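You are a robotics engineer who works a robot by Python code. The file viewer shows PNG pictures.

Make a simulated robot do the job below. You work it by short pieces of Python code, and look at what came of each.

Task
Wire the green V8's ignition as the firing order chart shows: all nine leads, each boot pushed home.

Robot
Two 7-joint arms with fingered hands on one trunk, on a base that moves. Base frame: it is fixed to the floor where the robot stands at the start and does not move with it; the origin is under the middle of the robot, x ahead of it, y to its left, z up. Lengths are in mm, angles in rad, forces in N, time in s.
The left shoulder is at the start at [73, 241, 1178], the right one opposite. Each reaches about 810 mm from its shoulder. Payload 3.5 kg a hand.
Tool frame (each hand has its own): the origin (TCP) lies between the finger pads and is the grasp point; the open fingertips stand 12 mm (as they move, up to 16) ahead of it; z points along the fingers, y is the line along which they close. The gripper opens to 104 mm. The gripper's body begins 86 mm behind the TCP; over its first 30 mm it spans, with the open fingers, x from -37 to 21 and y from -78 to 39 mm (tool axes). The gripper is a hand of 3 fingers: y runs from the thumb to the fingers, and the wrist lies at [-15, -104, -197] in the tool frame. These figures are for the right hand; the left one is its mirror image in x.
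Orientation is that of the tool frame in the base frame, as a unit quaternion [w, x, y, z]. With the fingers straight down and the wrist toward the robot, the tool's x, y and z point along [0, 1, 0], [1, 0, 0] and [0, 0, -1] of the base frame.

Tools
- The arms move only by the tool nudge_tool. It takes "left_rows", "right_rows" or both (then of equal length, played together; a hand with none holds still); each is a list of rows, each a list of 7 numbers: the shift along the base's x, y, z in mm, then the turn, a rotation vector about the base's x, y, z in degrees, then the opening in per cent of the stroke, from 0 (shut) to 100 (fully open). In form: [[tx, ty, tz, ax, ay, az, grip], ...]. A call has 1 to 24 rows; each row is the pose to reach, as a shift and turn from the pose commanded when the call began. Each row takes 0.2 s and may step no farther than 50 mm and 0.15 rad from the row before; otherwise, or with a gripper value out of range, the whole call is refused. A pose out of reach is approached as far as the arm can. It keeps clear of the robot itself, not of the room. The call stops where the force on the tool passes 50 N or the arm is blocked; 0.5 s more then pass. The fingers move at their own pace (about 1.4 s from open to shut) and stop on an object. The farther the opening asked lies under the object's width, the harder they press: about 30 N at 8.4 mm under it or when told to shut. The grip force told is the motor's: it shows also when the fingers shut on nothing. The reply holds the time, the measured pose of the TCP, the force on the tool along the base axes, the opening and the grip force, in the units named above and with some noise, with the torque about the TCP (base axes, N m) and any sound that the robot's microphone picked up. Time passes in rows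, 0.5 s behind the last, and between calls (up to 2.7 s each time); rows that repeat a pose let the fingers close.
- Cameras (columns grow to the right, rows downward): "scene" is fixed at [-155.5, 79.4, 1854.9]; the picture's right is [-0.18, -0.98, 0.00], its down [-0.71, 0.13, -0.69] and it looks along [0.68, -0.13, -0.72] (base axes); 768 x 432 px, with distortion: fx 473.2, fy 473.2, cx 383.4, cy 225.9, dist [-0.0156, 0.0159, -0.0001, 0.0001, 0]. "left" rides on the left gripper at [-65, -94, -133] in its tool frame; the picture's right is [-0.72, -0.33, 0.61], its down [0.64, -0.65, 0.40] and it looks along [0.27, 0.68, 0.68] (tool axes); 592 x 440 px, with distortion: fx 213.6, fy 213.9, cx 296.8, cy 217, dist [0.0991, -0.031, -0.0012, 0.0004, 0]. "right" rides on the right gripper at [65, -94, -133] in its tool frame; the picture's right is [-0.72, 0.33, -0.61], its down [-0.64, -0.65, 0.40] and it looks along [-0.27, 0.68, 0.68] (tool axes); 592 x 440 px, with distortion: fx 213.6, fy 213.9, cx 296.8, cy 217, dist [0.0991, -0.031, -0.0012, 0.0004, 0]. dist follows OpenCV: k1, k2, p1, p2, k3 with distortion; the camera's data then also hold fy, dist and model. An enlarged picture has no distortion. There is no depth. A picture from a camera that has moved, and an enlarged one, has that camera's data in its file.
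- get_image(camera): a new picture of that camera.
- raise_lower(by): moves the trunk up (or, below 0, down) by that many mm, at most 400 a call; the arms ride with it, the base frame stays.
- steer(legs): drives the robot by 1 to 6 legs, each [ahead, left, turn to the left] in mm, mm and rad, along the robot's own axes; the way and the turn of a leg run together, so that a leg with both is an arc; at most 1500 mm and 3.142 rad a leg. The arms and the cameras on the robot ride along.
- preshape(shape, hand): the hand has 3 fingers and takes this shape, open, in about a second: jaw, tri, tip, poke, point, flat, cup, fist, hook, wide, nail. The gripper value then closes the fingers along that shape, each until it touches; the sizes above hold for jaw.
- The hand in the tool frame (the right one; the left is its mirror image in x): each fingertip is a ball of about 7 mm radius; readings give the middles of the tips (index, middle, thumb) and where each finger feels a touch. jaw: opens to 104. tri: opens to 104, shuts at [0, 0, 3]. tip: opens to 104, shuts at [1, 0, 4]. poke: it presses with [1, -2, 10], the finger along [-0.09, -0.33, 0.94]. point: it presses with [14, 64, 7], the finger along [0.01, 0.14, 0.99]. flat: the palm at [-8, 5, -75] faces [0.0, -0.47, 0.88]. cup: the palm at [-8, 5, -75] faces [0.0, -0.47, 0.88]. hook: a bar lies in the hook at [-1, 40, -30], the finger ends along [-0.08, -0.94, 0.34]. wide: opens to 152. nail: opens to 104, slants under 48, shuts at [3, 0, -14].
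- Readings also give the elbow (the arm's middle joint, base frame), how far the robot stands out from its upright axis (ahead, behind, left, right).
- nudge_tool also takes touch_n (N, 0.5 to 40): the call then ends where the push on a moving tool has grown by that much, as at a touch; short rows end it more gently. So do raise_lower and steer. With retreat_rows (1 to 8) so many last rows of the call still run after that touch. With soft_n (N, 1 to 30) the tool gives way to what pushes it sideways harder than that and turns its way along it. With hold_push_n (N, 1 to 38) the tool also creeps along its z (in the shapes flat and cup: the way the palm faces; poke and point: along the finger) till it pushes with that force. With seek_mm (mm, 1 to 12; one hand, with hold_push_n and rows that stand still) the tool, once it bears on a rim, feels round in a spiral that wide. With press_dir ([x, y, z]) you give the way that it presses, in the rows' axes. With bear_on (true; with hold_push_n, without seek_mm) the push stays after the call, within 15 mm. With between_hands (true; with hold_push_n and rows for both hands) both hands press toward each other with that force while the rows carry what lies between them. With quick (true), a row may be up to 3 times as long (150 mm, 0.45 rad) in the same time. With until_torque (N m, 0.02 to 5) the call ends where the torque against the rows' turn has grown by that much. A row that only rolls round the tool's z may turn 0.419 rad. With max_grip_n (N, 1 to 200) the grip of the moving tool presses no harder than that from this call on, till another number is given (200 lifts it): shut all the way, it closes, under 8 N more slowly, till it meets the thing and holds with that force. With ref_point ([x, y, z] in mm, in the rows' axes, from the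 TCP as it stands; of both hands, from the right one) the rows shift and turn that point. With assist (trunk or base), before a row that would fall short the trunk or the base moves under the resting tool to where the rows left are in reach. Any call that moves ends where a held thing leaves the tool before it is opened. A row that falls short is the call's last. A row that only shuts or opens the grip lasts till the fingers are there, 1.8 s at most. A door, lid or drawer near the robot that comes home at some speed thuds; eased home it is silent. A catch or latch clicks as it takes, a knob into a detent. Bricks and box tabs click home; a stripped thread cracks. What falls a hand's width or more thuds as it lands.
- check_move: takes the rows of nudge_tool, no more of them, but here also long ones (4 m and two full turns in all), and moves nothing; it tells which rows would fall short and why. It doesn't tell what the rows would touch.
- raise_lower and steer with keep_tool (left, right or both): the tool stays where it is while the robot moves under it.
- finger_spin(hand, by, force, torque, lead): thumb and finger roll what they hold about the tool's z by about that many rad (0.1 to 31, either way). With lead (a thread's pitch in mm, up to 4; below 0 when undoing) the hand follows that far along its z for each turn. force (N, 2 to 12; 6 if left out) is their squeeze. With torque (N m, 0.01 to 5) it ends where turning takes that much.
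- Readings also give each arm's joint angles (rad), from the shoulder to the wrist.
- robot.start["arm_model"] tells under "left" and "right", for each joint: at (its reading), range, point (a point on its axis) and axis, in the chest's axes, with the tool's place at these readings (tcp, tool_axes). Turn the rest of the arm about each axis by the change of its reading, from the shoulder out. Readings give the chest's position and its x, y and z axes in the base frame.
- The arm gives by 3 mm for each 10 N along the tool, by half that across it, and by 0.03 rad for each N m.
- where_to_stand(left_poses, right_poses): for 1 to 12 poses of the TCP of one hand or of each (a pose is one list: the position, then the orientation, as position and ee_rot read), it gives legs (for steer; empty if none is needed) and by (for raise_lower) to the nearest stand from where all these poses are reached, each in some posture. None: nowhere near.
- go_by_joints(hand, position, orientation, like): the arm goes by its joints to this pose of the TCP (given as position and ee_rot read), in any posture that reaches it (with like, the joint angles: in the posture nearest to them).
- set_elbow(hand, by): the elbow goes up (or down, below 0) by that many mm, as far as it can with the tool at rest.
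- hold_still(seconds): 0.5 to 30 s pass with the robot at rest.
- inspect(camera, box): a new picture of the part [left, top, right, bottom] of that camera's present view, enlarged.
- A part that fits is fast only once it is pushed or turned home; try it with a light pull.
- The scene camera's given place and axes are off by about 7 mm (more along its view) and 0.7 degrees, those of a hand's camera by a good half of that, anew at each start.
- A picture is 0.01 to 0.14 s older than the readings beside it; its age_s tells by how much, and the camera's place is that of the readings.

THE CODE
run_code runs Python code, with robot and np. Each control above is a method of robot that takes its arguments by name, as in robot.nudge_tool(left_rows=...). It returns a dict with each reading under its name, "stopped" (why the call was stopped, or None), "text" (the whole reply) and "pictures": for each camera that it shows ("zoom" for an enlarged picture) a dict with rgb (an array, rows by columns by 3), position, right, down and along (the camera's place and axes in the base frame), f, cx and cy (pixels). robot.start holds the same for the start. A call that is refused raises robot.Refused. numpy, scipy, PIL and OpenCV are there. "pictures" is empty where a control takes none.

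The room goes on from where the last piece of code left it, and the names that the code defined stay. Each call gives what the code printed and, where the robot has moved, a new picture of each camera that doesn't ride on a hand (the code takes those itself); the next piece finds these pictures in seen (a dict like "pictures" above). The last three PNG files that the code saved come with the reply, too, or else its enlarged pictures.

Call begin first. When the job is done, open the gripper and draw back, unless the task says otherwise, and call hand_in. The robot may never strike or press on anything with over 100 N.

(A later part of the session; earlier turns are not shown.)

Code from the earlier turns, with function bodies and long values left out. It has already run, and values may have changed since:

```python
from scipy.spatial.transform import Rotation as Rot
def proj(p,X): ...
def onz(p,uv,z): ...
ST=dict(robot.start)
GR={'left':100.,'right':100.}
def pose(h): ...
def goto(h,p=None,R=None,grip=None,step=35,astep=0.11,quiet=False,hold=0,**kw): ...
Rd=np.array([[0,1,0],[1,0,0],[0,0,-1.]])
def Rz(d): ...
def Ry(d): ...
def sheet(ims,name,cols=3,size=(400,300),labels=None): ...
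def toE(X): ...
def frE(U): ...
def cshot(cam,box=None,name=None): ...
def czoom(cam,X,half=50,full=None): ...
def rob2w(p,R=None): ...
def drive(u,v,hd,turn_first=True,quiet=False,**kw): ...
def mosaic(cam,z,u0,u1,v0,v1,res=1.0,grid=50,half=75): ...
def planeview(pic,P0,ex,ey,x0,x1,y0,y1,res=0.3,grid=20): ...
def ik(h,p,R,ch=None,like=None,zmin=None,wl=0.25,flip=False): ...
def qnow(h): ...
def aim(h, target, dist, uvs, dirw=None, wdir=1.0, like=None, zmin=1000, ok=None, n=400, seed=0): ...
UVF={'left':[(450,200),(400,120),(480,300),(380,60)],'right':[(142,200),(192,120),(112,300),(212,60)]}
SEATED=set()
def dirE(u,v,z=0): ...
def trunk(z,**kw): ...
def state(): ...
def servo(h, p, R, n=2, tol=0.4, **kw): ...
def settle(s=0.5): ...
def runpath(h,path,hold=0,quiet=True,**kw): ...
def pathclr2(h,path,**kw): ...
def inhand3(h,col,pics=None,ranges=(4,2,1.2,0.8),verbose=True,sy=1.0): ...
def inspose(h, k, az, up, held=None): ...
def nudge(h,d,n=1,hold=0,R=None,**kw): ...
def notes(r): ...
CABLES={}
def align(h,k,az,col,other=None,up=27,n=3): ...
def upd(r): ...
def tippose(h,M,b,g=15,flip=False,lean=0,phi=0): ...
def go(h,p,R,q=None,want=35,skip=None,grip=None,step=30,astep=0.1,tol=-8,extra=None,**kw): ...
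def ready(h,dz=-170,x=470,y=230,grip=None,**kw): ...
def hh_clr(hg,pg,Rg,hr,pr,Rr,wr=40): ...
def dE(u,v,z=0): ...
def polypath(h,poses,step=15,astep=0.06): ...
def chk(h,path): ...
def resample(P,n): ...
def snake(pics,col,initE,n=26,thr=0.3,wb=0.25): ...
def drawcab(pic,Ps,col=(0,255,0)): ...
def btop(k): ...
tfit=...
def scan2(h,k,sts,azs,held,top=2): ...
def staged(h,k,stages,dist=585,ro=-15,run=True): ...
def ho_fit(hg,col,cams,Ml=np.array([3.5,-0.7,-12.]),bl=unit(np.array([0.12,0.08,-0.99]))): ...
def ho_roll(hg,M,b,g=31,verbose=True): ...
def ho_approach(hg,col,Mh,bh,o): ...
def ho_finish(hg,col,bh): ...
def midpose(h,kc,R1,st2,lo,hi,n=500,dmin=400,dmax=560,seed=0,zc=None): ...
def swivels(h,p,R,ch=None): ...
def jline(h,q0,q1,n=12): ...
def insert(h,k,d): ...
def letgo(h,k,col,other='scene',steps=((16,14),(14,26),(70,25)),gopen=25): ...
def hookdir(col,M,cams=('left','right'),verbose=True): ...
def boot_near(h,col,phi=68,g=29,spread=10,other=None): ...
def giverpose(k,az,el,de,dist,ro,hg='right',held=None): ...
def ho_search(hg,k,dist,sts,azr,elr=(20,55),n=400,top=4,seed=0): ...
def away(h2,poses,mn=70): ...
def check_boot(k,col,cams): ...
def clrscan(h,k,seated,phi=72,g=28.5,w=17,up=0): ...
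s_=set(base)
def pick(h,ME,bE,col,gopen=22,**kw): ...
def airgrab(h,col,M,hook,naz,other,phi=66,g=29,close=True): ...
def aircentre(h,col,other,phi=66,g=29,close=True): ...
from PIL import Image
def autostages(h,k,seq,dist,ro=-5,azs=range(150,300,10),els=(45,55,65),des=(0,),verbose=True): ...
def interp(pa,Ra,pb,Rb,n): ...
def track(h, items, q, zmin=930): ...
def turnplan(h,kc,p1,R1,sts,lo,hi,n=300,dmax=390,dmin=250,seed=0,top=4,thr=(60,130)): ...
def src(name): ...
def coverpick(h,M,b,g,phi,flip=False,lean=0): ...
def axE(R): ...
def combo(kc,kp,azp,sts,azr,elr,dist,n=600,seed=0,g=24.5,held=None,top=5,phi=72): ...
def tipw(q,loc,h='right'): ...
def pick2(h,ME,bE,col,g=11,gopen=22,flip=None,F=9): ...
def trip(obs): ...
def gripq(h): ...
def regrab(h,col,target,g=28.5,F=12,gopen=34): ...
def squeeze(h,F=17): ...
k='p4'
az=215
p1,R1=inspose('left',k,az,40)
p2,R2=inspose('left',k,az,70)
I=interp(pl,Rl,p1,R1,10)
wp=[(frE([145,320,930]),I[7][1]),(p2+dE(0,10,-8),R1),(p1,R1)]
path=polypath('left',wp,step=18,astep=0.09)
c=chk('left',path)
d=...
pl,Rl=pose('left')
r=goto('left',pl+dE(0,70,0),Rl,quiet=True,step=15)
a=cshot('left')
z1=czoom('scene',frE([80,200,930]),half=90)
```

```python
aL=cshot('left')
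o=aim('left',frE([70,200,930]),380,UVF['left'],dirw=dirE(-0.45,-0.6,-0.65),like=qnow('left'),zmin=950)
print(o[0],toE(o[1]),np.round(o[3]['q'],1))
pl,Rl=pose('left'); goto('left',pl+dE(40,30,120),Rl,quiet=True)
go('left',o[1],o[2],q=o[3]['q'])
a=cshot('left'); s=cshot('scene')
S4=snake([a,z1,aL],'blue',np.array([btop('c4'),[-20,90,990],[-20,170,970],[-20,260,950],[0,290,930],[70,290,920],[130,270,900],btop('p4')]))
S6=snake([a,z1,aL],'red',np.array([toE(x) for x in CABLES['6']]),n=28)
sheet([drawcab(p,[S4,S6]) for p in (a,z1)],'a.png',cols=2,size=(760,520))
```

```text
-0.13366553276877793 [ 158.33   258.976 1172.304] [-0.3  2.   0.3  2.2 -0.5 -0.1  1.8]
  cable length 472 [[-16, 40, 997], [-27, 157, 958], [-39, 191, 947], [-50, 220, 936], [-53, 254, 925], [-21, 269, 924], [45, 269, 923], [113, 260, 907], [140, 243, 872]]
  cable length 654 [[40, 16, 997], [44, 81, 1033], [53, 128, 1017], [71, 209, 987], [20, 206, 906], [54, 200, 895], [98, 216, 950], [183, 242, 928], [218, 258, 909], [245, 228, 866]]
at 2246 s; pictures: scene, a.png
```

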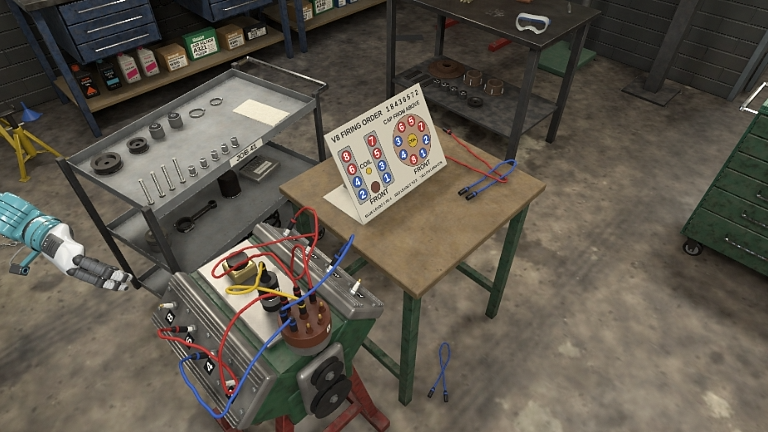

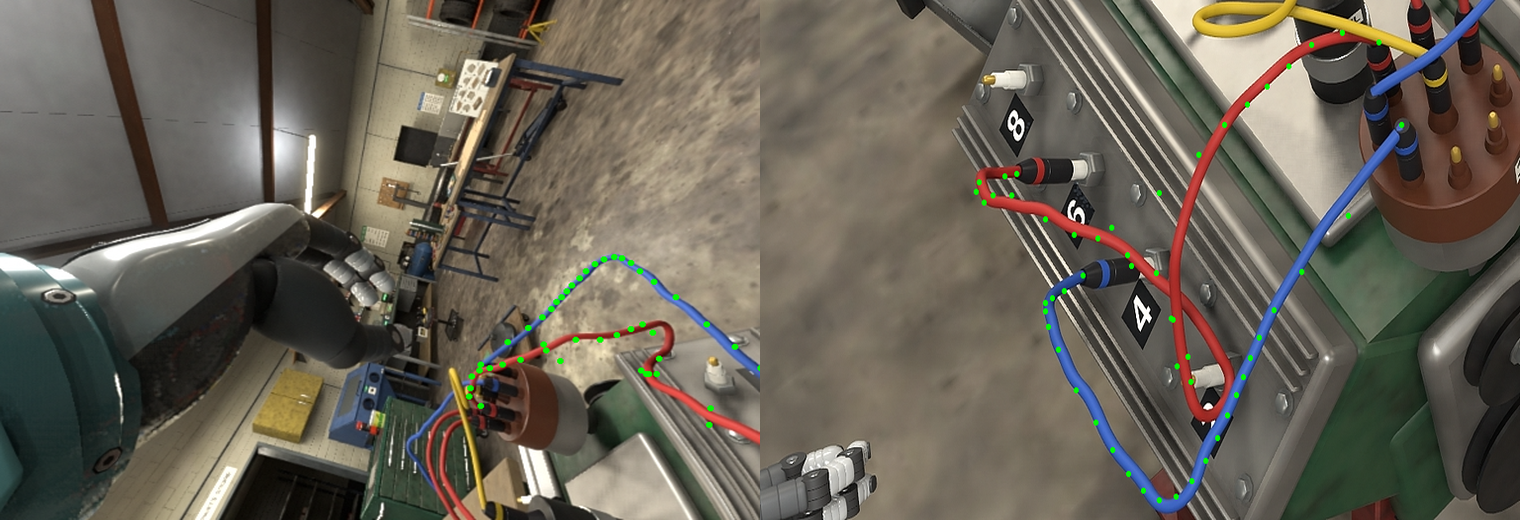

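```python
CABLES['4']=resample(np.vstack([frE(btop('c4')),frE([-20,95,985]),S4[3:]]),26)
pl,Rl=pose('left'); goto('left',pl+dE(0,80,60),Rl,quiet=True)
trunk(1330)
ready('left',dz=-120,x=450,y=230,grip=46); state()
s=cshot('scene')
for nm,px in (('corner posts',[(57,160),(231,62),(323,88),(147,208)]),('bolts base',[(151,203),(162,195),(172,188),(183,181)])):
    print(nm,[np.round(toE(onz(s,p,800))).tolist() for p in px])
drive(430,850,-70)
o=aim('left',frE([800,0,700]),600,UVF['left'],dirw=dirE(0.4,-0.8,-0.5),like=qnow('left'),zmin=950)
print(o[0],toE(o[1]),np.round(o[3]['q'],1))
go('left',o[1],o[2],q=o[3]['q'])
a=cshot('left'); z=czoom('left',frE([800,0,700]),half=120)
sheet([Image.fromarray(a['rgb']),Image.fromarray(z['rgb'])],'a.png',cols=2,size=(800,600))
```

```text
t 2252 stance [ 223.  843. -122.] chest z 1329.6
  L E [ 179.6  340.6 1210. ] F [0.0, 0.1, 0.5] w 46.9 gf 0.1 q [ 0.95  1.15 -0.61  2.29  1.11 -1.22  0.58]
  R E [-309.4  707.6 1291.1] F [0.1, 0.6, -0.3] w 25.4 gf 0.0 q [ 0.36  1.22  0.44  2.1   1.56 -1.49  0.06]
corner posts [[1260.0, 173.0, 800.0], [1474.0, -692.0, 800.0], [970.0, -844.0, 800.0], [781.0, 57.0, 800.0]]
bolts base [[795.0, 36.0, 800.0], [806.0, -8.0, 800.0], [816.0, -49.0, 800.0], [823.0, -94.0, 800.0]]
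stance [431.909 853.515 -69.554] stop None t 2256.0 []
0.11715141760883302 [667.438 460.674 851.811] [ 0.5  0.3 -1.1  1.6  0.  -1.5  1.7]
at 2259 s; pictures: scene, a.png
```

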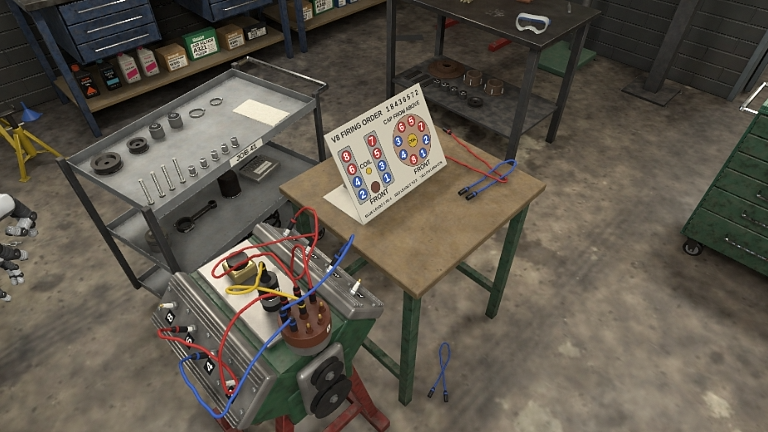

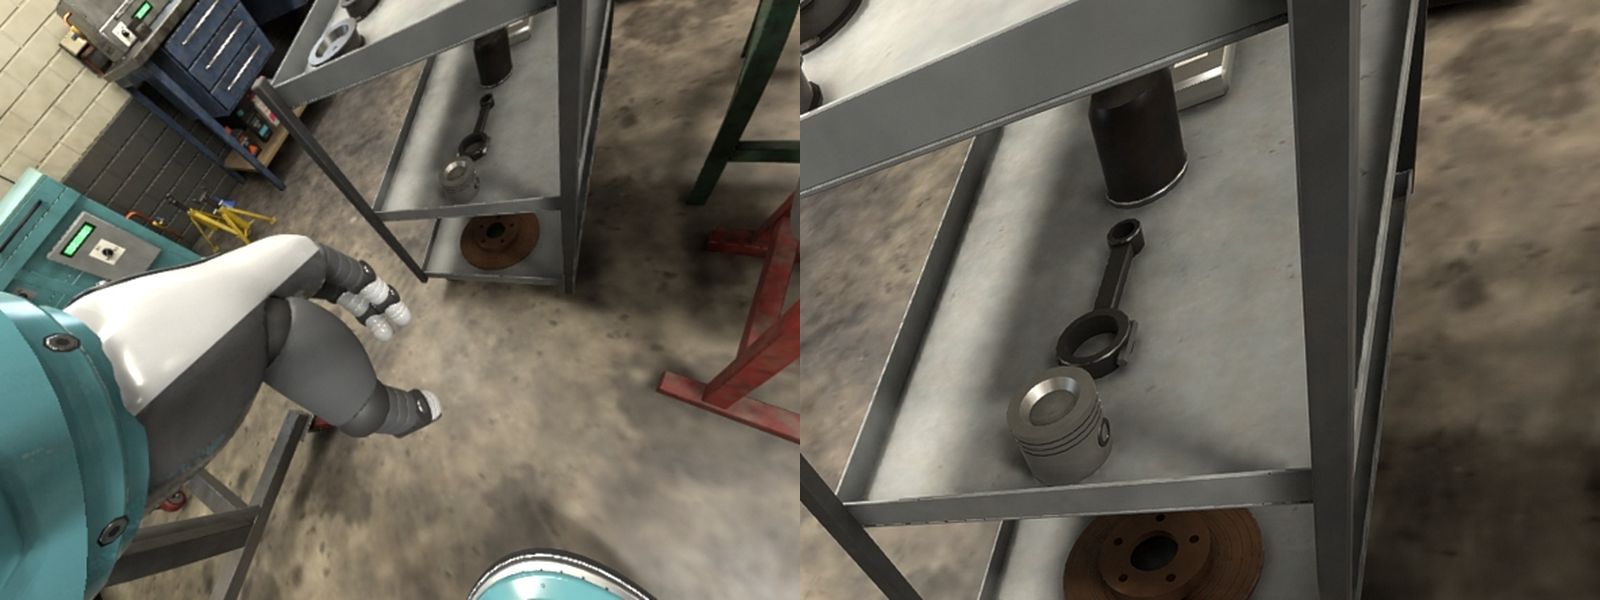

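```python
s=cshot('scene')
print('post', toE(trip([(s,(57,160)),(a,(262*592/800,82*440/600))])))
print('ring', toE(trip([(s,(184,224)),(a,(474*592/800,146*440/600))])),'small', toE(trip([(s,(212,204)),(a,(486*592/800,101*440/600))])))
print('pulley', toE(trip([(s,(105,161)),(a,(334*592/800,44*440/600))])))
im=mosaic('left',0,200,1500,-200,1200,res=2.0,grid=100); im.save('a.png')
```

```text
post [1133.042  178.535  866.614]
ring [968.228 -76.029 496.229] small [1002.819 -222.383  491.028]
pulley [1074.188   58.213  830.17 ]
at 2259 s; pictures: a.png
```

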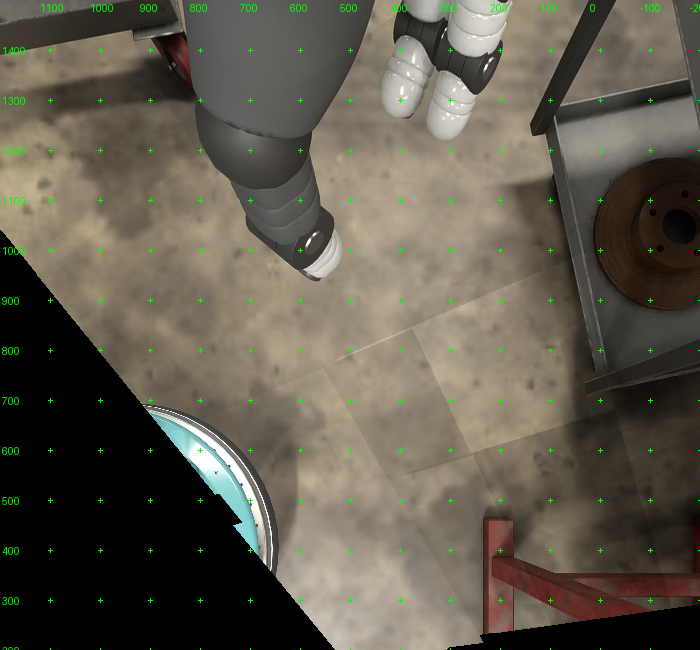

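```python
pl,Rl=pose('left'); goto('left',pl+dE(0,0,200),Rl,quiet=True)
ready('left',dz=-120,x=450,y=230,grip=46)
drive(800,600,-78)
o=aim('left',frE([950,0,820]),380,UVF['left'],dirw=dirE(0.1,-0.5,-0.85),like=qnow('left'),zmin=1000,ok=lambda p,R:p[2]>1000) if False else None
p,R=rob2w([480,170,1090],Rz(-10)@Ry(-10)@Rd); print(toE(p))
go('left',p,R,grip=46)
a=cshot('left'); z=czoom('left',frE([950,20,820]),half=130)
sheet([Image.fromarray(a['rgb']),Image.fromarray(z['rgb'])],'a.png',cols=2,size=(800,600)); state()
```

```text
stance [806.042 603.104 -78.263] stop None t 2267.4 []
[1070.131  167.724 1090.   ]
t 2269 stance [806. 603. -78.] chest z 1330.6
  L E [1070.4  166.7 1087.8] F [-0.7, -0.6, 0.6] w 46.9 gf 0.0 q [ 0.85  0.81 -0.9   2.19  0.53 -1.39  0.92]
  R E [ 515.8  133.  1291.2] F [1.3, 0.1, 0.3] w 25.4 gf 0.1 q [ 0.37  1.22  0.44  2.09  1.56 -1.49  0.06]
at 2269 s; pictures: scene, a.png
```

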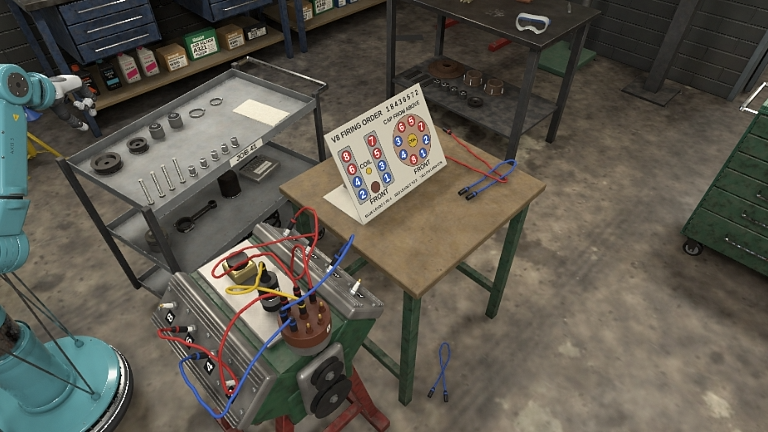

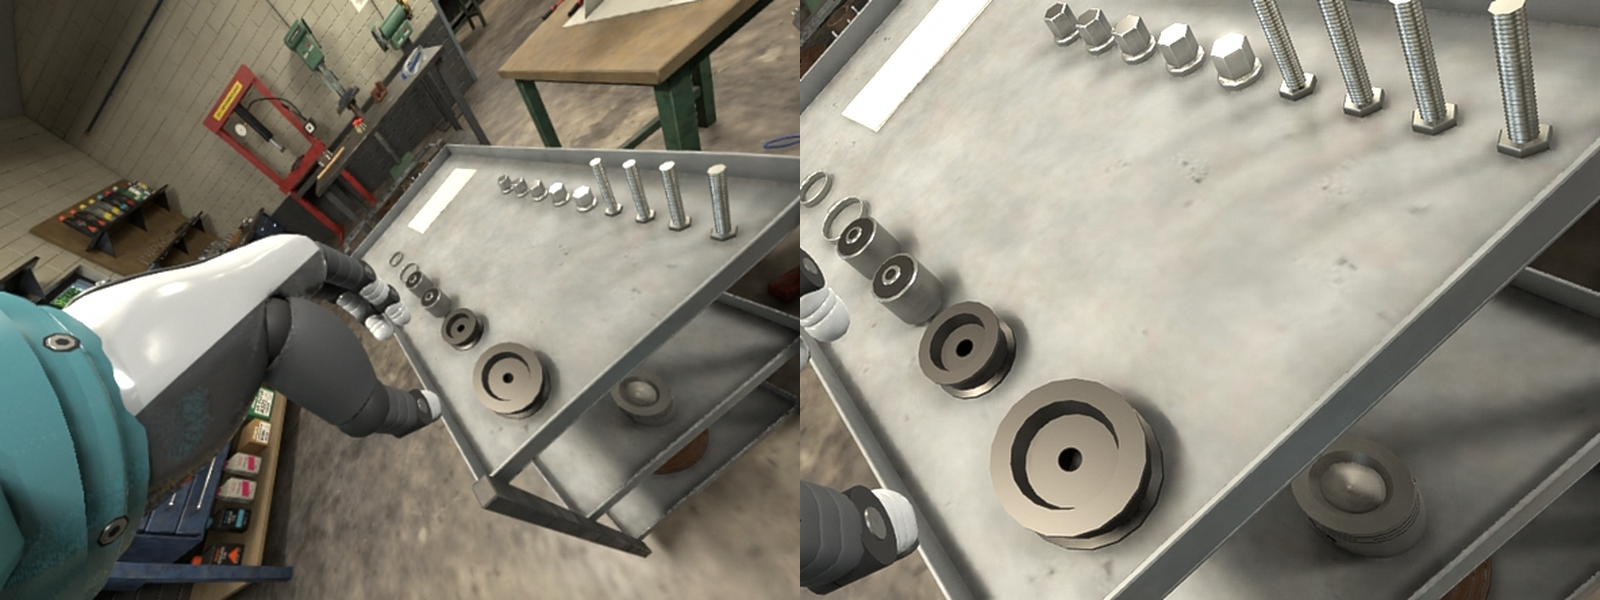

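```python
s=cshot('scene')
P1=toE(trip([(s,(136.5,143)),(z,(163*592/800,340*444/600))])); print('small pulley top',P1)
Pb=toE(trip([(s,(151,203)),(z,(724*592/800,140*444/600))])); Pt=toE(trip([(s,(140.5,180)),(z,(708*592/800,8*444/600))])); print('bolt',Pb,Pt)
p,R=pose('left'); R=rob2w([0,0,0],Rz(0)@Rd)[1]
tgt=frE([P1[0]-70,P1[1],P1[2]+90])
s_=ik('left',tgt,R,like=qnow('left'),zmin=900); print(s_['score'],np.round(s_['q'],1))
goto('left',tgt,R,grip=0,quiet=True,max_grip_n=4)
r=nudge('left',[0,0,-100],n=20,touch_n=3); print(r['stopped'],toE(pose('left')[0]),ST['left_touch'],ST['left_contact_force'])
a=cshot('left'); Image.fromarray(a['rgb']).save('a.png')
```

```text
small pulley top [1098.352  -65.829  834.048]
bolt [785.086  37.596 807.928] [785.442  37.355 903.553]
Traceback (most recent call last):
  File "code380", line 6, in <module>
    s_=ik('left',tgt,R,like=qnow('left'),zmin=900); print(s_['score'],np.round(s_['q'],1))
                                                          ~~^^^^^^^^^
TypeError: 'NoneType' object is not subscriptable
at 2269 s; pictures: none, as the robot has not moved
```

```python
P1=toE(trip([(s,(105,161)),(z,(264*592/800,460*444/600))])); print('pulley top',P1)
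R=rob2w([0,0,0],Rz(0)@Ry(-10)@Rd)[1]
tgt=frE([P1[0]-72,P1[1]+10,P1[2]+90])
s_=ik('left',tgt-[0,0,100],R,like=qnow('left'),zmin=900,wl=0.02); print(s_['score'],np.round(s_['q'],1))
goto('left',tgt,R,grip=0,quiet=True,max_grip_n=4)
r=nudge('left',[0,0,-97],n=20,touch_n=3); print(r['stopped'],toE(pose('left')[0]),ST['left_touch'],ST['left_contact_force'])
a=cshot('left'); Image.fromarray(a['rgb']).save('a.png')
```

```text
pulley top [1078.148   59.745  831.198]
0.4053334197509545 [ 0.7  0.2 -1.1  1.1 -0.1 -0.8  1.2]
None [1006.246   69.225  825.8  ] None [0.1, 0.2, 0.3]
at 2275 s; pictures: scene, a.png
```

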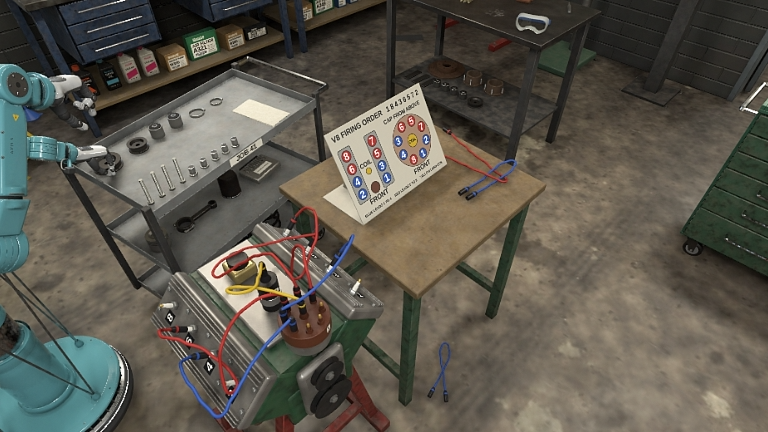

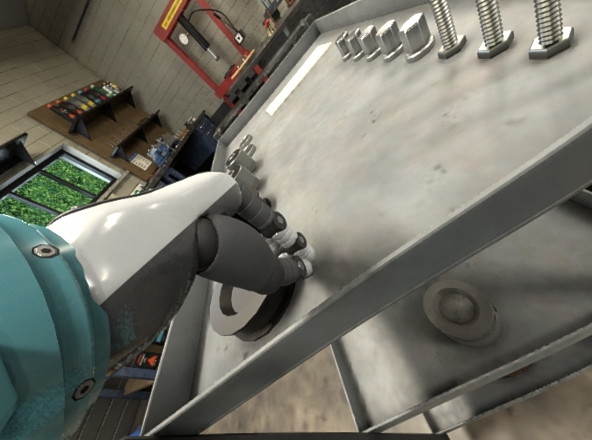

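```python
z0=czoom('scene',frE(P1),half=22)
p0=pose('left')[0]
r=nudge('left',dE(27,-4,0),n=12,touch_n=8); print(r['stopped'],toE(pose('left')[0]),ST['left_touch'],ST['left_contact_force'])
a=cshot('left')
nudge('left',dE(-20,3,0),n=3)
nudge('left',[0,0,150],n=6)
z1_=czoom('scene',frE(P1),half=22)
sheet([Image.fromarray(z0['rgb']),Image.fromarray(z1_['rgb']),Image.fromarray(a['rgb'])],'a.png',cols=3,size=(560,400))
```

```text
stopped in row 7 (left hand): the force on the tool changed by as much as was asked; the commanded pose now lies on the row's line, as far along as the tool got [1010.766   68.962  826.   ] [None, [12.9, 17.5, -0.9], None] [-2.7, -2.5, 1.1]
at 2279 s; pictures: scene, a.png
```

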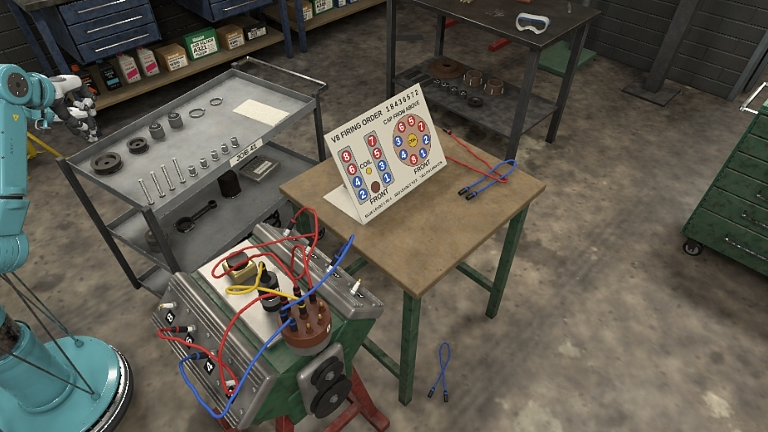

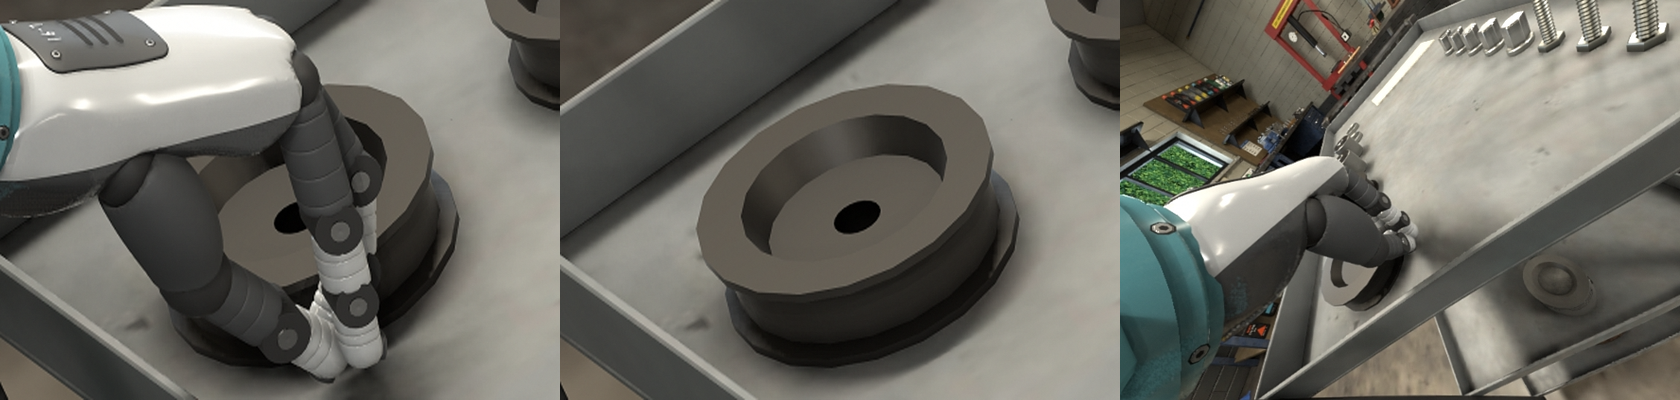

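```python
ready('left',dz=-120,x=450,y=300,grip=46)
R=rob2w([0,0,0],Rz(15)@Ry(-10)@Rd)[1]
tgt=frE(Pt+[0,0,-8])-R[:,2]*3.5
s_=ik('right',tgt,R,like=qnow('right'),zmin=950,wl=0.02); print(s_['score'],np.round(s_['q'],1))
go('right',tgt+[0,0,70],R,q=s_['q'],grip=30)
z=czoom('right',frE(Pt),half=60); print(proj(z,frE(Pt)))
im=Image.fromarray(z['rgb']); from PIL import ImageDraw
dr=ImageDraw.Draw(im); x,y=np.ravel(proj(z,frE(Pt))); dr.ellipse([x-3,y-3,x+3,y+3],fill=(0,255,0)); im.save('a.png')
```

```text
0.41300948065292964 [ 0.6  0.5 -0.9  1.5  0.2 -0.8  0.6]
[[291.871 224.777]]
at 2286 s; pictures: scene, a.png
```

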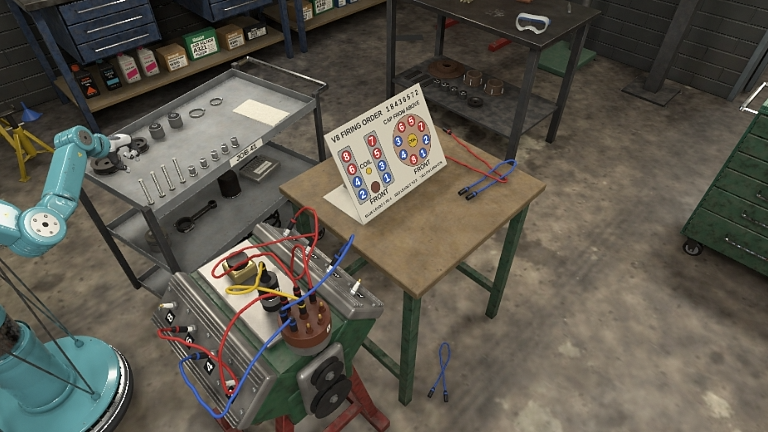

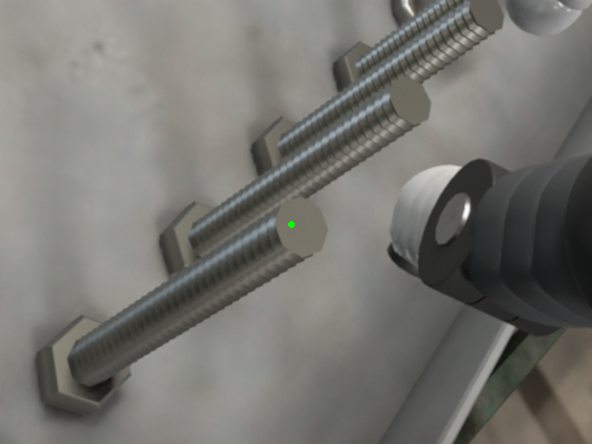

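```python
s=cshot('scene')
zR=z
Pt2=toE(onz(zR,(302,226),903.5)); print(Pt2,Pt)
tgt=frE([Pt2[0],Pt2[1],903.5-7])-R[:,2]*3.5
goto('right',tgt+[0,0,25],R,grip=24,quiet=True,hold=1); servo('right',tgt+[0,0,25],R,n=2)
r=nudge('right',[0,0,-25],n=10,touch_n=2.5); print(r['stopped'],toE(pose('right')[0]),ST['right_touch'])
if not r['stopped']:
    r=goto('right',grip=0,max_grip_n=5,quiet=True,hold=3); print('w',r['right_grip_width'],ST['right_touch'],ST['right_contact_force'])
    r=nudge('right',[0,0,4],n=4,touch_n=4); print(r['stopped'],toE(pose('right')[0]),ST['right_touch'],ST['right_contact_force'])
z=czoom('right',frE(Pt-[0,0,40]),half=90); Image.fromarray(z['rgb']).save('a.png')
```

```text
[784.136  35.491 903.5  ] [785.442  37.355 903.553]
None [784.963  36.815 899.   ] None
w 9.2 [[1.0, 4.2, 2.5], None, [1.0, -7.0, 3.7]] [-0.1, 0.5, 0.2]
None [783.959  34.96  901.2  ] [[0.8, 4.0, 2.3], None, [1.3, -7.3, 2.5]] [-0.7, 0.3, -0.9]
at 2294 s; pictures: scene, a.png
```

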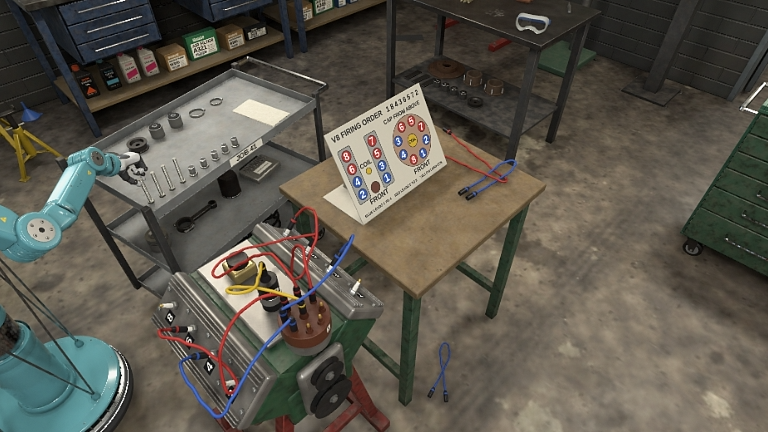

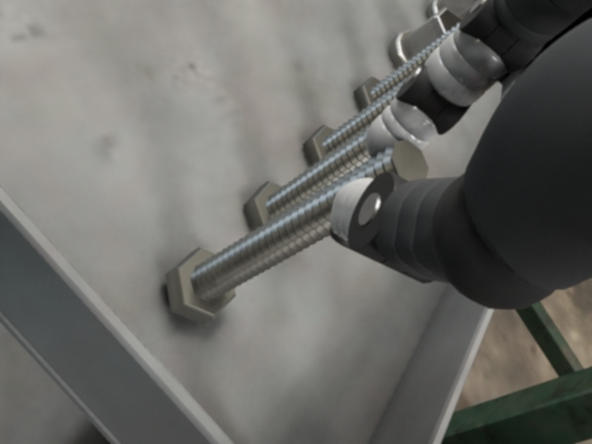

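```python
zs0=czoom('scene',frE(Pt-[0,0,50]),half=22)
r=nudge('right',[0,0,12],n=6,touch_n=4); print(r['stopped'],toE(pose('right')[0]),ST['right_touch'],ST['right_grip_width'])
r=settle(1.5); print(ST['right_contact_force'])
z2=czoom('right',frE(Pt-[0,0,40]),half=90); zs1=czoom('scene',frE(Pt-[0,0,50]),half=22)
sheet([Image.fromarray(x['rgb']) for x in (z,z2,zs0,zs1)],'a.png',cols=2,size=(592,400))
```

```text
None [785.377  36.176 913.8  ] [[1.1, 3.5, 2.5], None, [1.2, -7.0, 2.8]] 9.2
[0.4, -0.1, -0.5]
at 2297 s; pictures: scene, a.png
```

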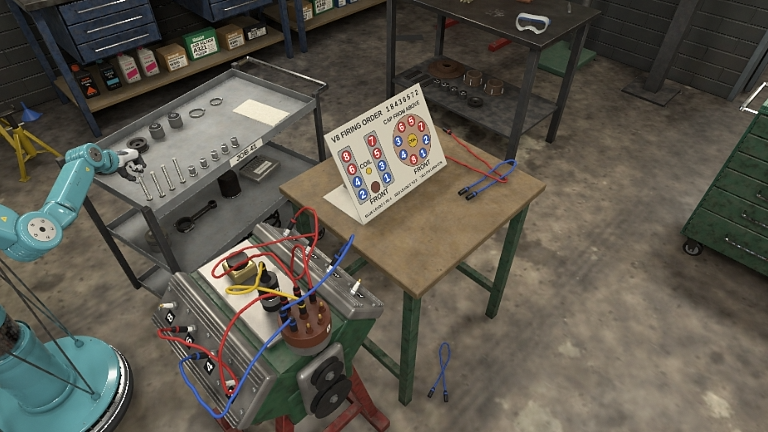

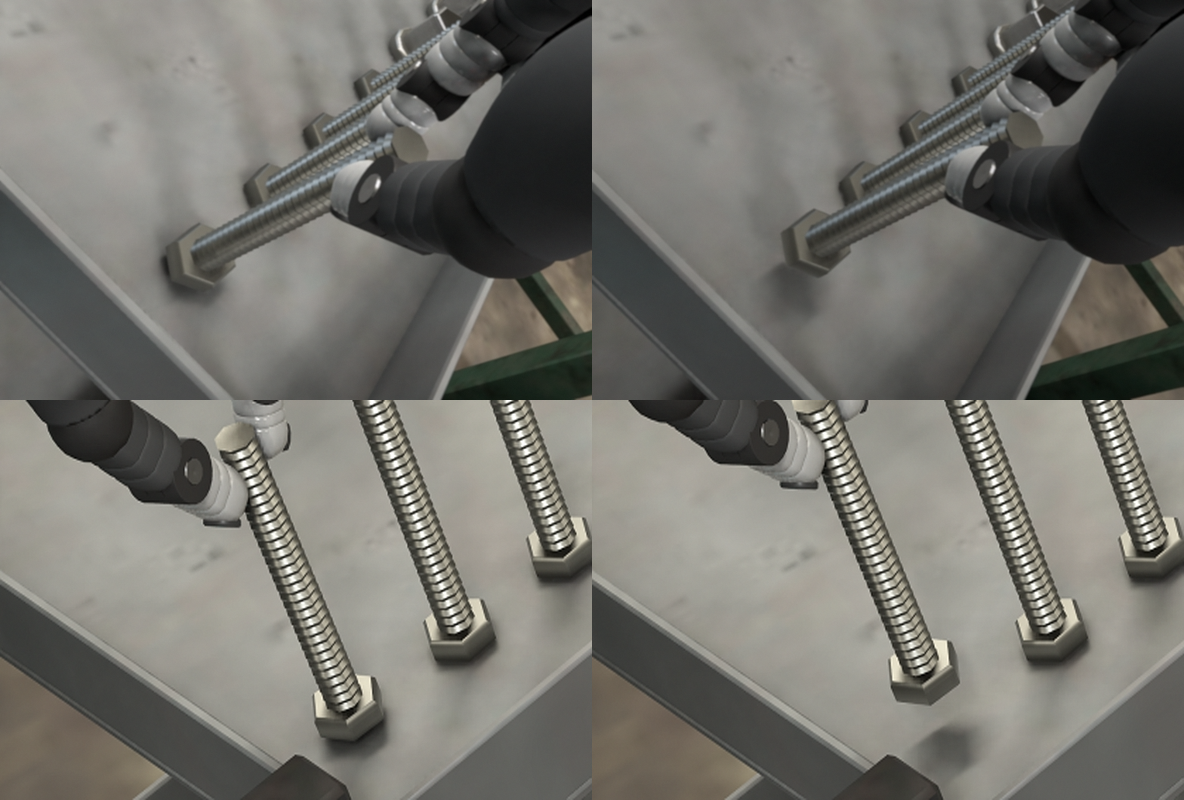

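```python
BOLT=dict(top=np.array([784.6,36.2,903.5]),R=R.copy())
r=nudge('right',[0,0,-17],n=12,touch_n=1.5); print(r['stopped'],toE(pose('right')[0]),ST['right_touch'],ST['right_contact_force'])
zs0=czoom('scene',frE(Pt-[0,0,50]),half=22); z=czoom('right',frE(Pt-[0,0,40]),half=90)
def drawax(z,A,B):
    im=Image.fromarray(z['rgb']); dr=ImageDraw.Draw(im); dr.line([tuple(np.ravel(proj(z,A))),tuple(np.ravel(proj(z,B)))],fill=(0,255,0)); return im
sheet([drawax(x,frE(BOLT['top']),frE(BOLT['top']-[0,0,96])) for x in (zs0,z)],'a.png',cols=2,size=(700,480))
```

```text
stopped in row 12 (right hand): the force on the tool changed by as much as was asked; the commanded pose now lies on the row's line, as far along as the tool got [784.933  35.872 898.   ] [[1.2, 4.6, 2.6], None, [1.1, -6.6, 3.5]] [0.1, 0.0, 0.6]
at 2300 s; pictures: scene, a.png
```

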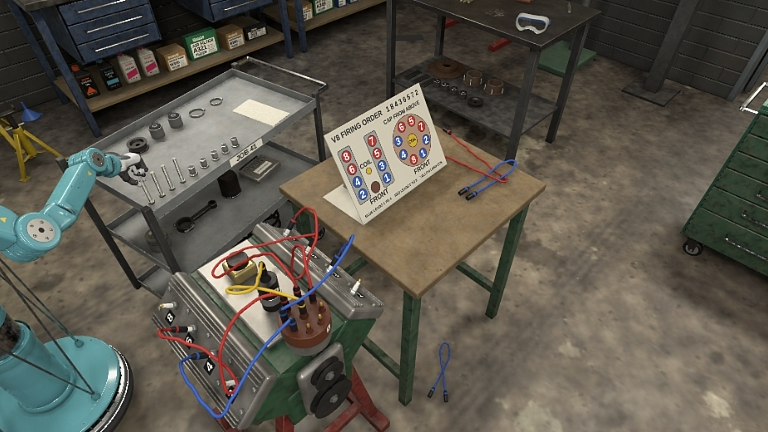

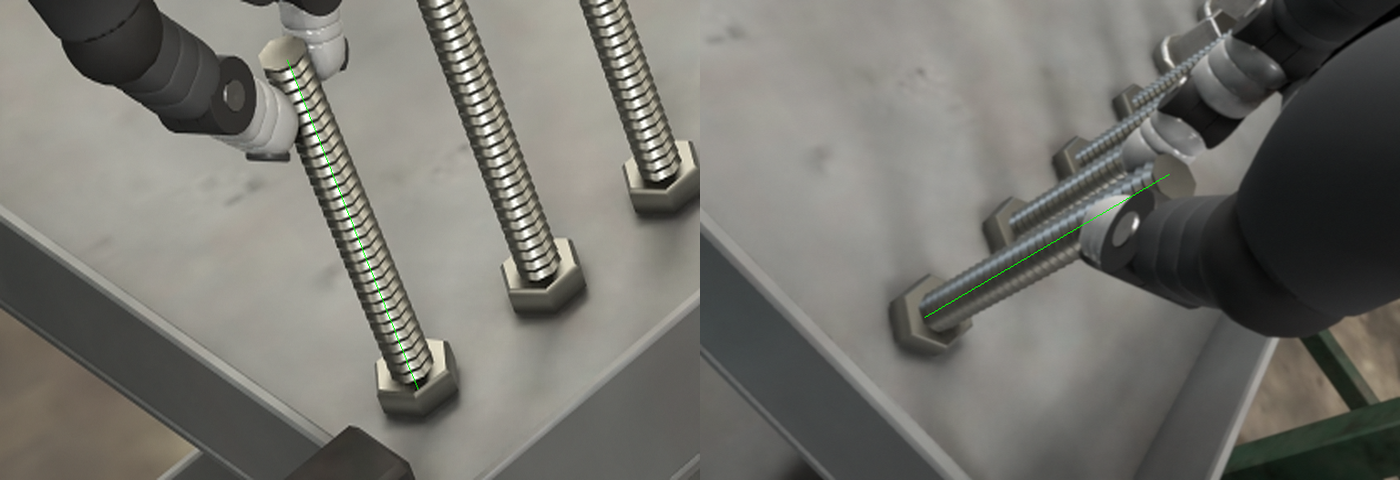

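```python
nudge('right',[0,0,0.4])
r=goto('right',grip=24,quiet=True,hold=3)
r=nudge('right',[0,0,40],n=5); r=nudge('right',[0,0,130],n=5); print(notes(r))
zs0=czoom('scene',frE(Pt-[0,0,50]),half=30)
r1=robot.inspect(camera='scene',box=[380,0,620,135])['pictures']['zoom']
sheet([drawax(zs0,frE(BOLT['top']),frE(BOLT['top']-[0,0,96])),Image.fromarray(r1['rgb'])],'a.png',cols=2,size=(768,435))
```

```text
[]
at 2305 s; pictures: scene, a.png
```

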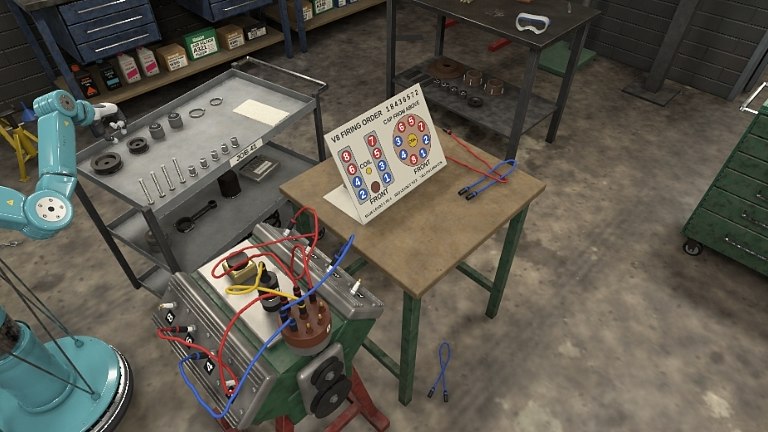

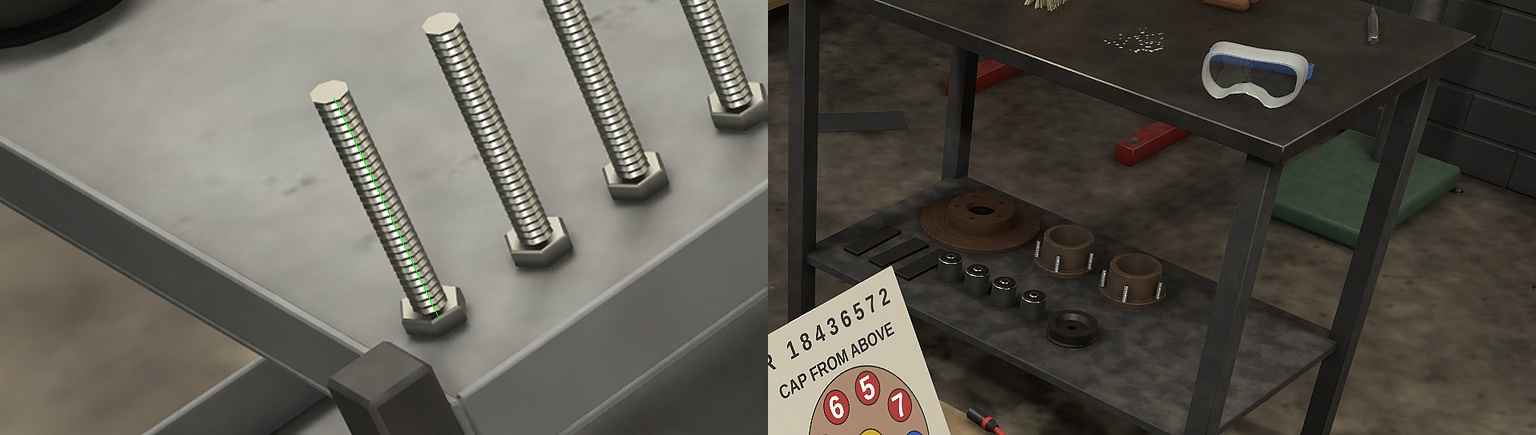

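```python
trunk(1380)
ready('right',dz=-120,x=420,y=260,grip=22); ready('left',dz=-120,x=420,y=260,grip=46)
drive(500,760,-90,turn_first=False)
drive(-300,720,-80,turn_first=False)
drive(-600,500,-40,turn_first=False)
drive(-560,-400,-5,turn_first=False)
drive(-420,-860,0,turn_first=False)
state()
trunk(1340)
o=aim('right',frE([150,-840,800]),380,UVF['right'],dirw=dirE(0.1,0,-1),like=qnow('right'))
print(o[0],toE(o[1]))
go('right',o[1],o[2],q=o[3]['q'])
mosaic('right',807,-80,480,-1020,-600,res=0.6).save('a.png')
```

```text
stance [498.36  758.354 -90.008] stop None t 2312.4 []
stance [-312.636  713.366  -79.007] stop None t 2317.6 []
stance [-599.011  502.449  -39.645] stop None t 2321.6 []
stance [-541.92  -371.458   -4.122] stop None t 2327.7 []
stance [-417.566 -856.495    0.576] stop None t 2331.3 []
t 2331 stance [-418. -856.    1.] chest z 1378.2
  L E [   0.1 -590.  1257.8] F [0.0, 0.7, -0.2] w 45.8 gf 0.1 q [ 0.69  1.27 -0.37  2.35  1.19 -1.15  0.51]
  R E [    3.7 -1109.2  1257. ] F [-1.0, -0.9, 0.1] w 21.5 gf 0.0 q [ 0.52  0.78  0.05  2.36  1.05 -1.64  0.27]
0.1029532308718621 [ 163.554 -945.986 1044.639]
at 2335 s; pictures: scene, a.png
```

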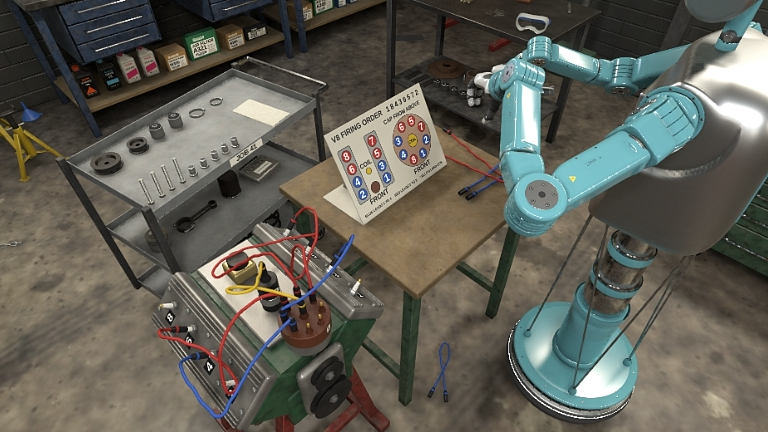

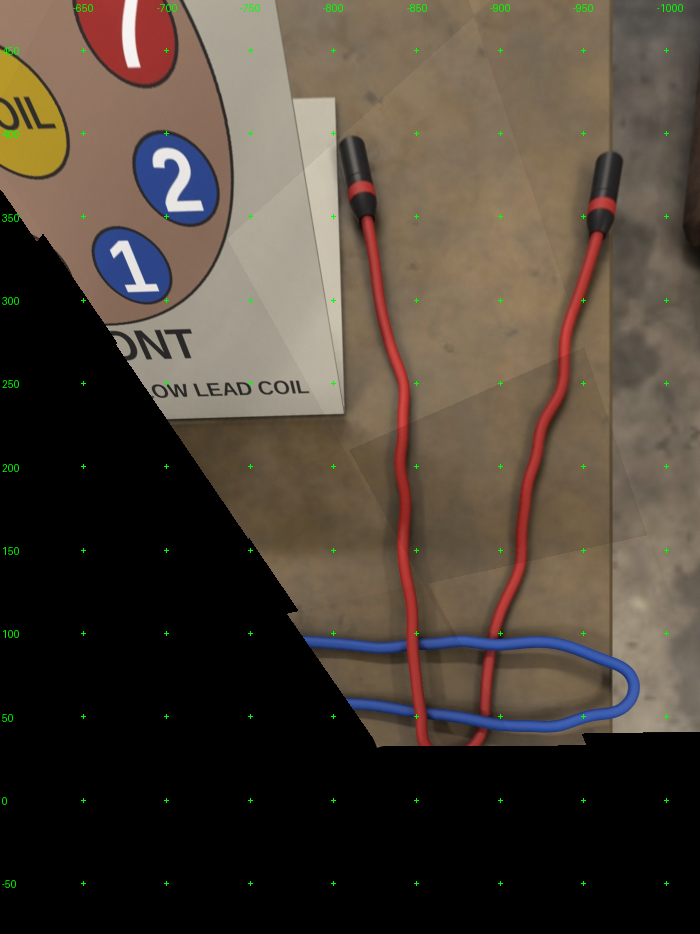

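```python
upd(robot.preshape(shape='tip',hand='left')); GR['left']=100
goto('left',grip=22,quiet=True)
MD=frE([98,-707,808.7]); bD=dirE(0.03,1,0)
pL,RL=tippose('left',MD,bD,11.5,False); pL2,RL2=tippose('left',MD,bD,11.5,True)
print(axE(RL),axE(RL2))
for yaw in (0,-15,-30):
    for lean in (0,15):
        Rp=Rot.from_rotvec(dirE(1,0,0)*np.radians(lean)).as_matrix()@Rz(yaw)@rob2w([0,0,0],Rd)[1]
        pp=frE([27,-870,800.7+14.2])
        s=ik('right',pp,Rp,zmin=950)
        print(yaw,lean,axE(Rp)[2],None if s is None else round(float(s['score']),2),[round(float(hh_clr('right',pp,Rp,'left',p_,R_,22))) for p_,R_ in ((pL,RL),(pL2,RL2))])
for p_,R_ in ((pL,RL),(pL2,RL2)):
    for dv in (0,230):
        s=ik('left',p_+dE(0,dv,0),R_,zmin=950); print(None if s is None else (round(float(s['score']),2),np.round(s['q'],1)))
```

```text
[[-0.03, -1.0, 0.0], [-1.0, 0.03, 0.0], [0.0, 0.0, -1.0]] [[0.03, 1.0, 0.0], [1.0, -0.03, 0.0], [0.0, 0.0, -1.0]]
0 0 [0.0, 0.0, -1.0] 0.42 [93, 26]
0 15 [-0.0, 0.26, -0.97] 0.43 [113, 47]
-15 0 [0.0, 0.0, -1.0] 0.41 [99, 2]
-15 15 [-0.0, 0.26, -0.97] 0.43 [122, 19]
-30 0 [0.0, 0.0, -1.0] 0.36 [72, -23]
-30 15 [-0.0, 0.26, -0.97] 0.42 [98, -5]
None
None
(0.43, array([ 0.7,  0.3, -1.1,  1.2,  0.2, -0.9,  1. ]))
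(0.45, array([ 0.5,  0.7, -0.8,  1.1,  0.7, -0.6,  0.4]))
at 2338 s; pictures: scene
```

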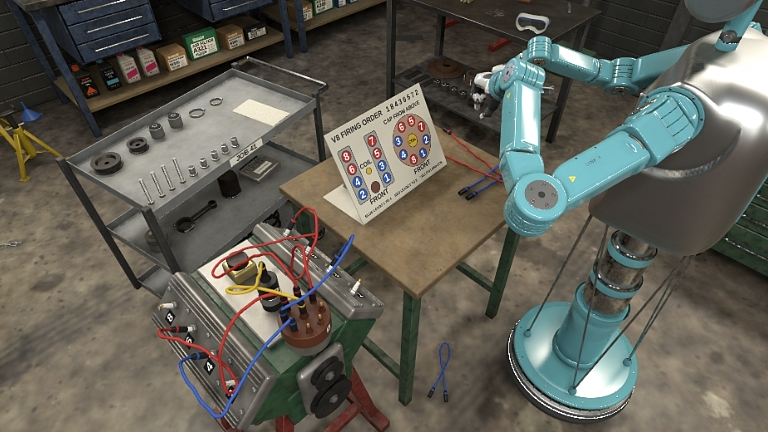

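```python
Rp=Rot.from_rotvec(dirE(1,0,0)*np.radians(15)).as_matrix()@rob2w([0,0,0],Rd)[1]
ax_=frE([27,-870,804.5]); pp=ax_+[0,0,7.4]-Rp[:,2]*3.8
s=ik('right',pp+[0,0,50],Rp,zmin=950,like=qnow('right'),wl=0.02)
go('right',pp+[0,0,50],Rp,q=s['q'],grip=0); servo('right',pp+[0,0,50],Rp)
z=czoom('right',ax_,half=60)
planeview(z,ax_,dirE(0,-1,0),dirE(1,0,0),-50,50,-40,50,res=0.2,grid=10).save('a.png') if True else None
```

```text
at 2341 s; pictures: scene, a.png
```

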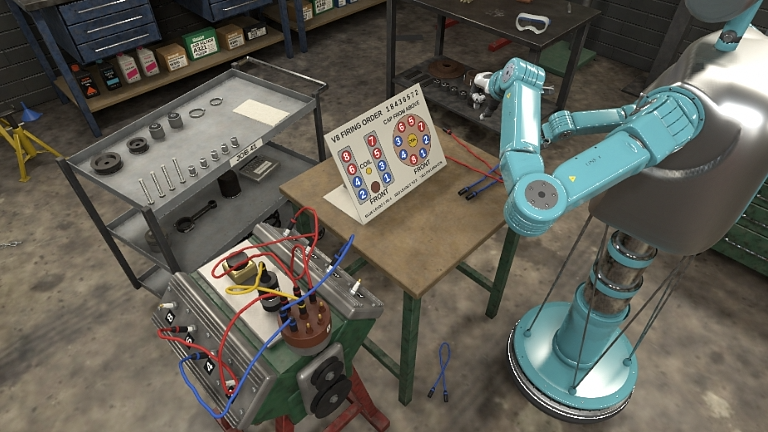

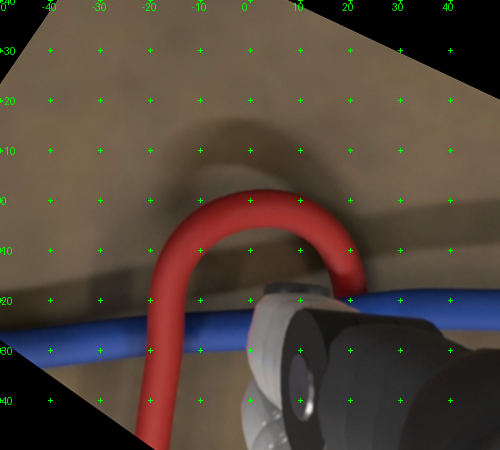

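```python
r=nudge('right',[0,0,-38],n=4); r=nudge('right',[0,0,-17],n=9,touch_n=3); print(r['stopped'],toE(pose('right')[0]),ST['right_touch'],ST['right_contact_force'])
z=czoom('right',ax_,half=50)
s=ik('left',pL2+[0,0,120],RL2,zmin=950,like=qnow('left'),wl=0.02)
go('left',pL2+[0,0,120],RL2,q=s['q'],grip=20,want=25)
f=tfit('left',(98,-707),(0.03,1),'blue')
sheet([Image.fromarray(z['rgb'])]+f['ims'],'a.png',cols=2,size=(560,420))
```

```text
stopped in row 8 (right hand): the force on the tool changed by as much as was asked; the commanded pose now lies on the row's line, as far along as the tool got [  27.62  -871.948  816.7  ] None [-0.5, 0.6, 2.4]
boot E [ 101.2 -709.   807.8] [ 0.065  0.998 -0.008] edges 63 63
at 2347 s; pictures: scene, a.png
```

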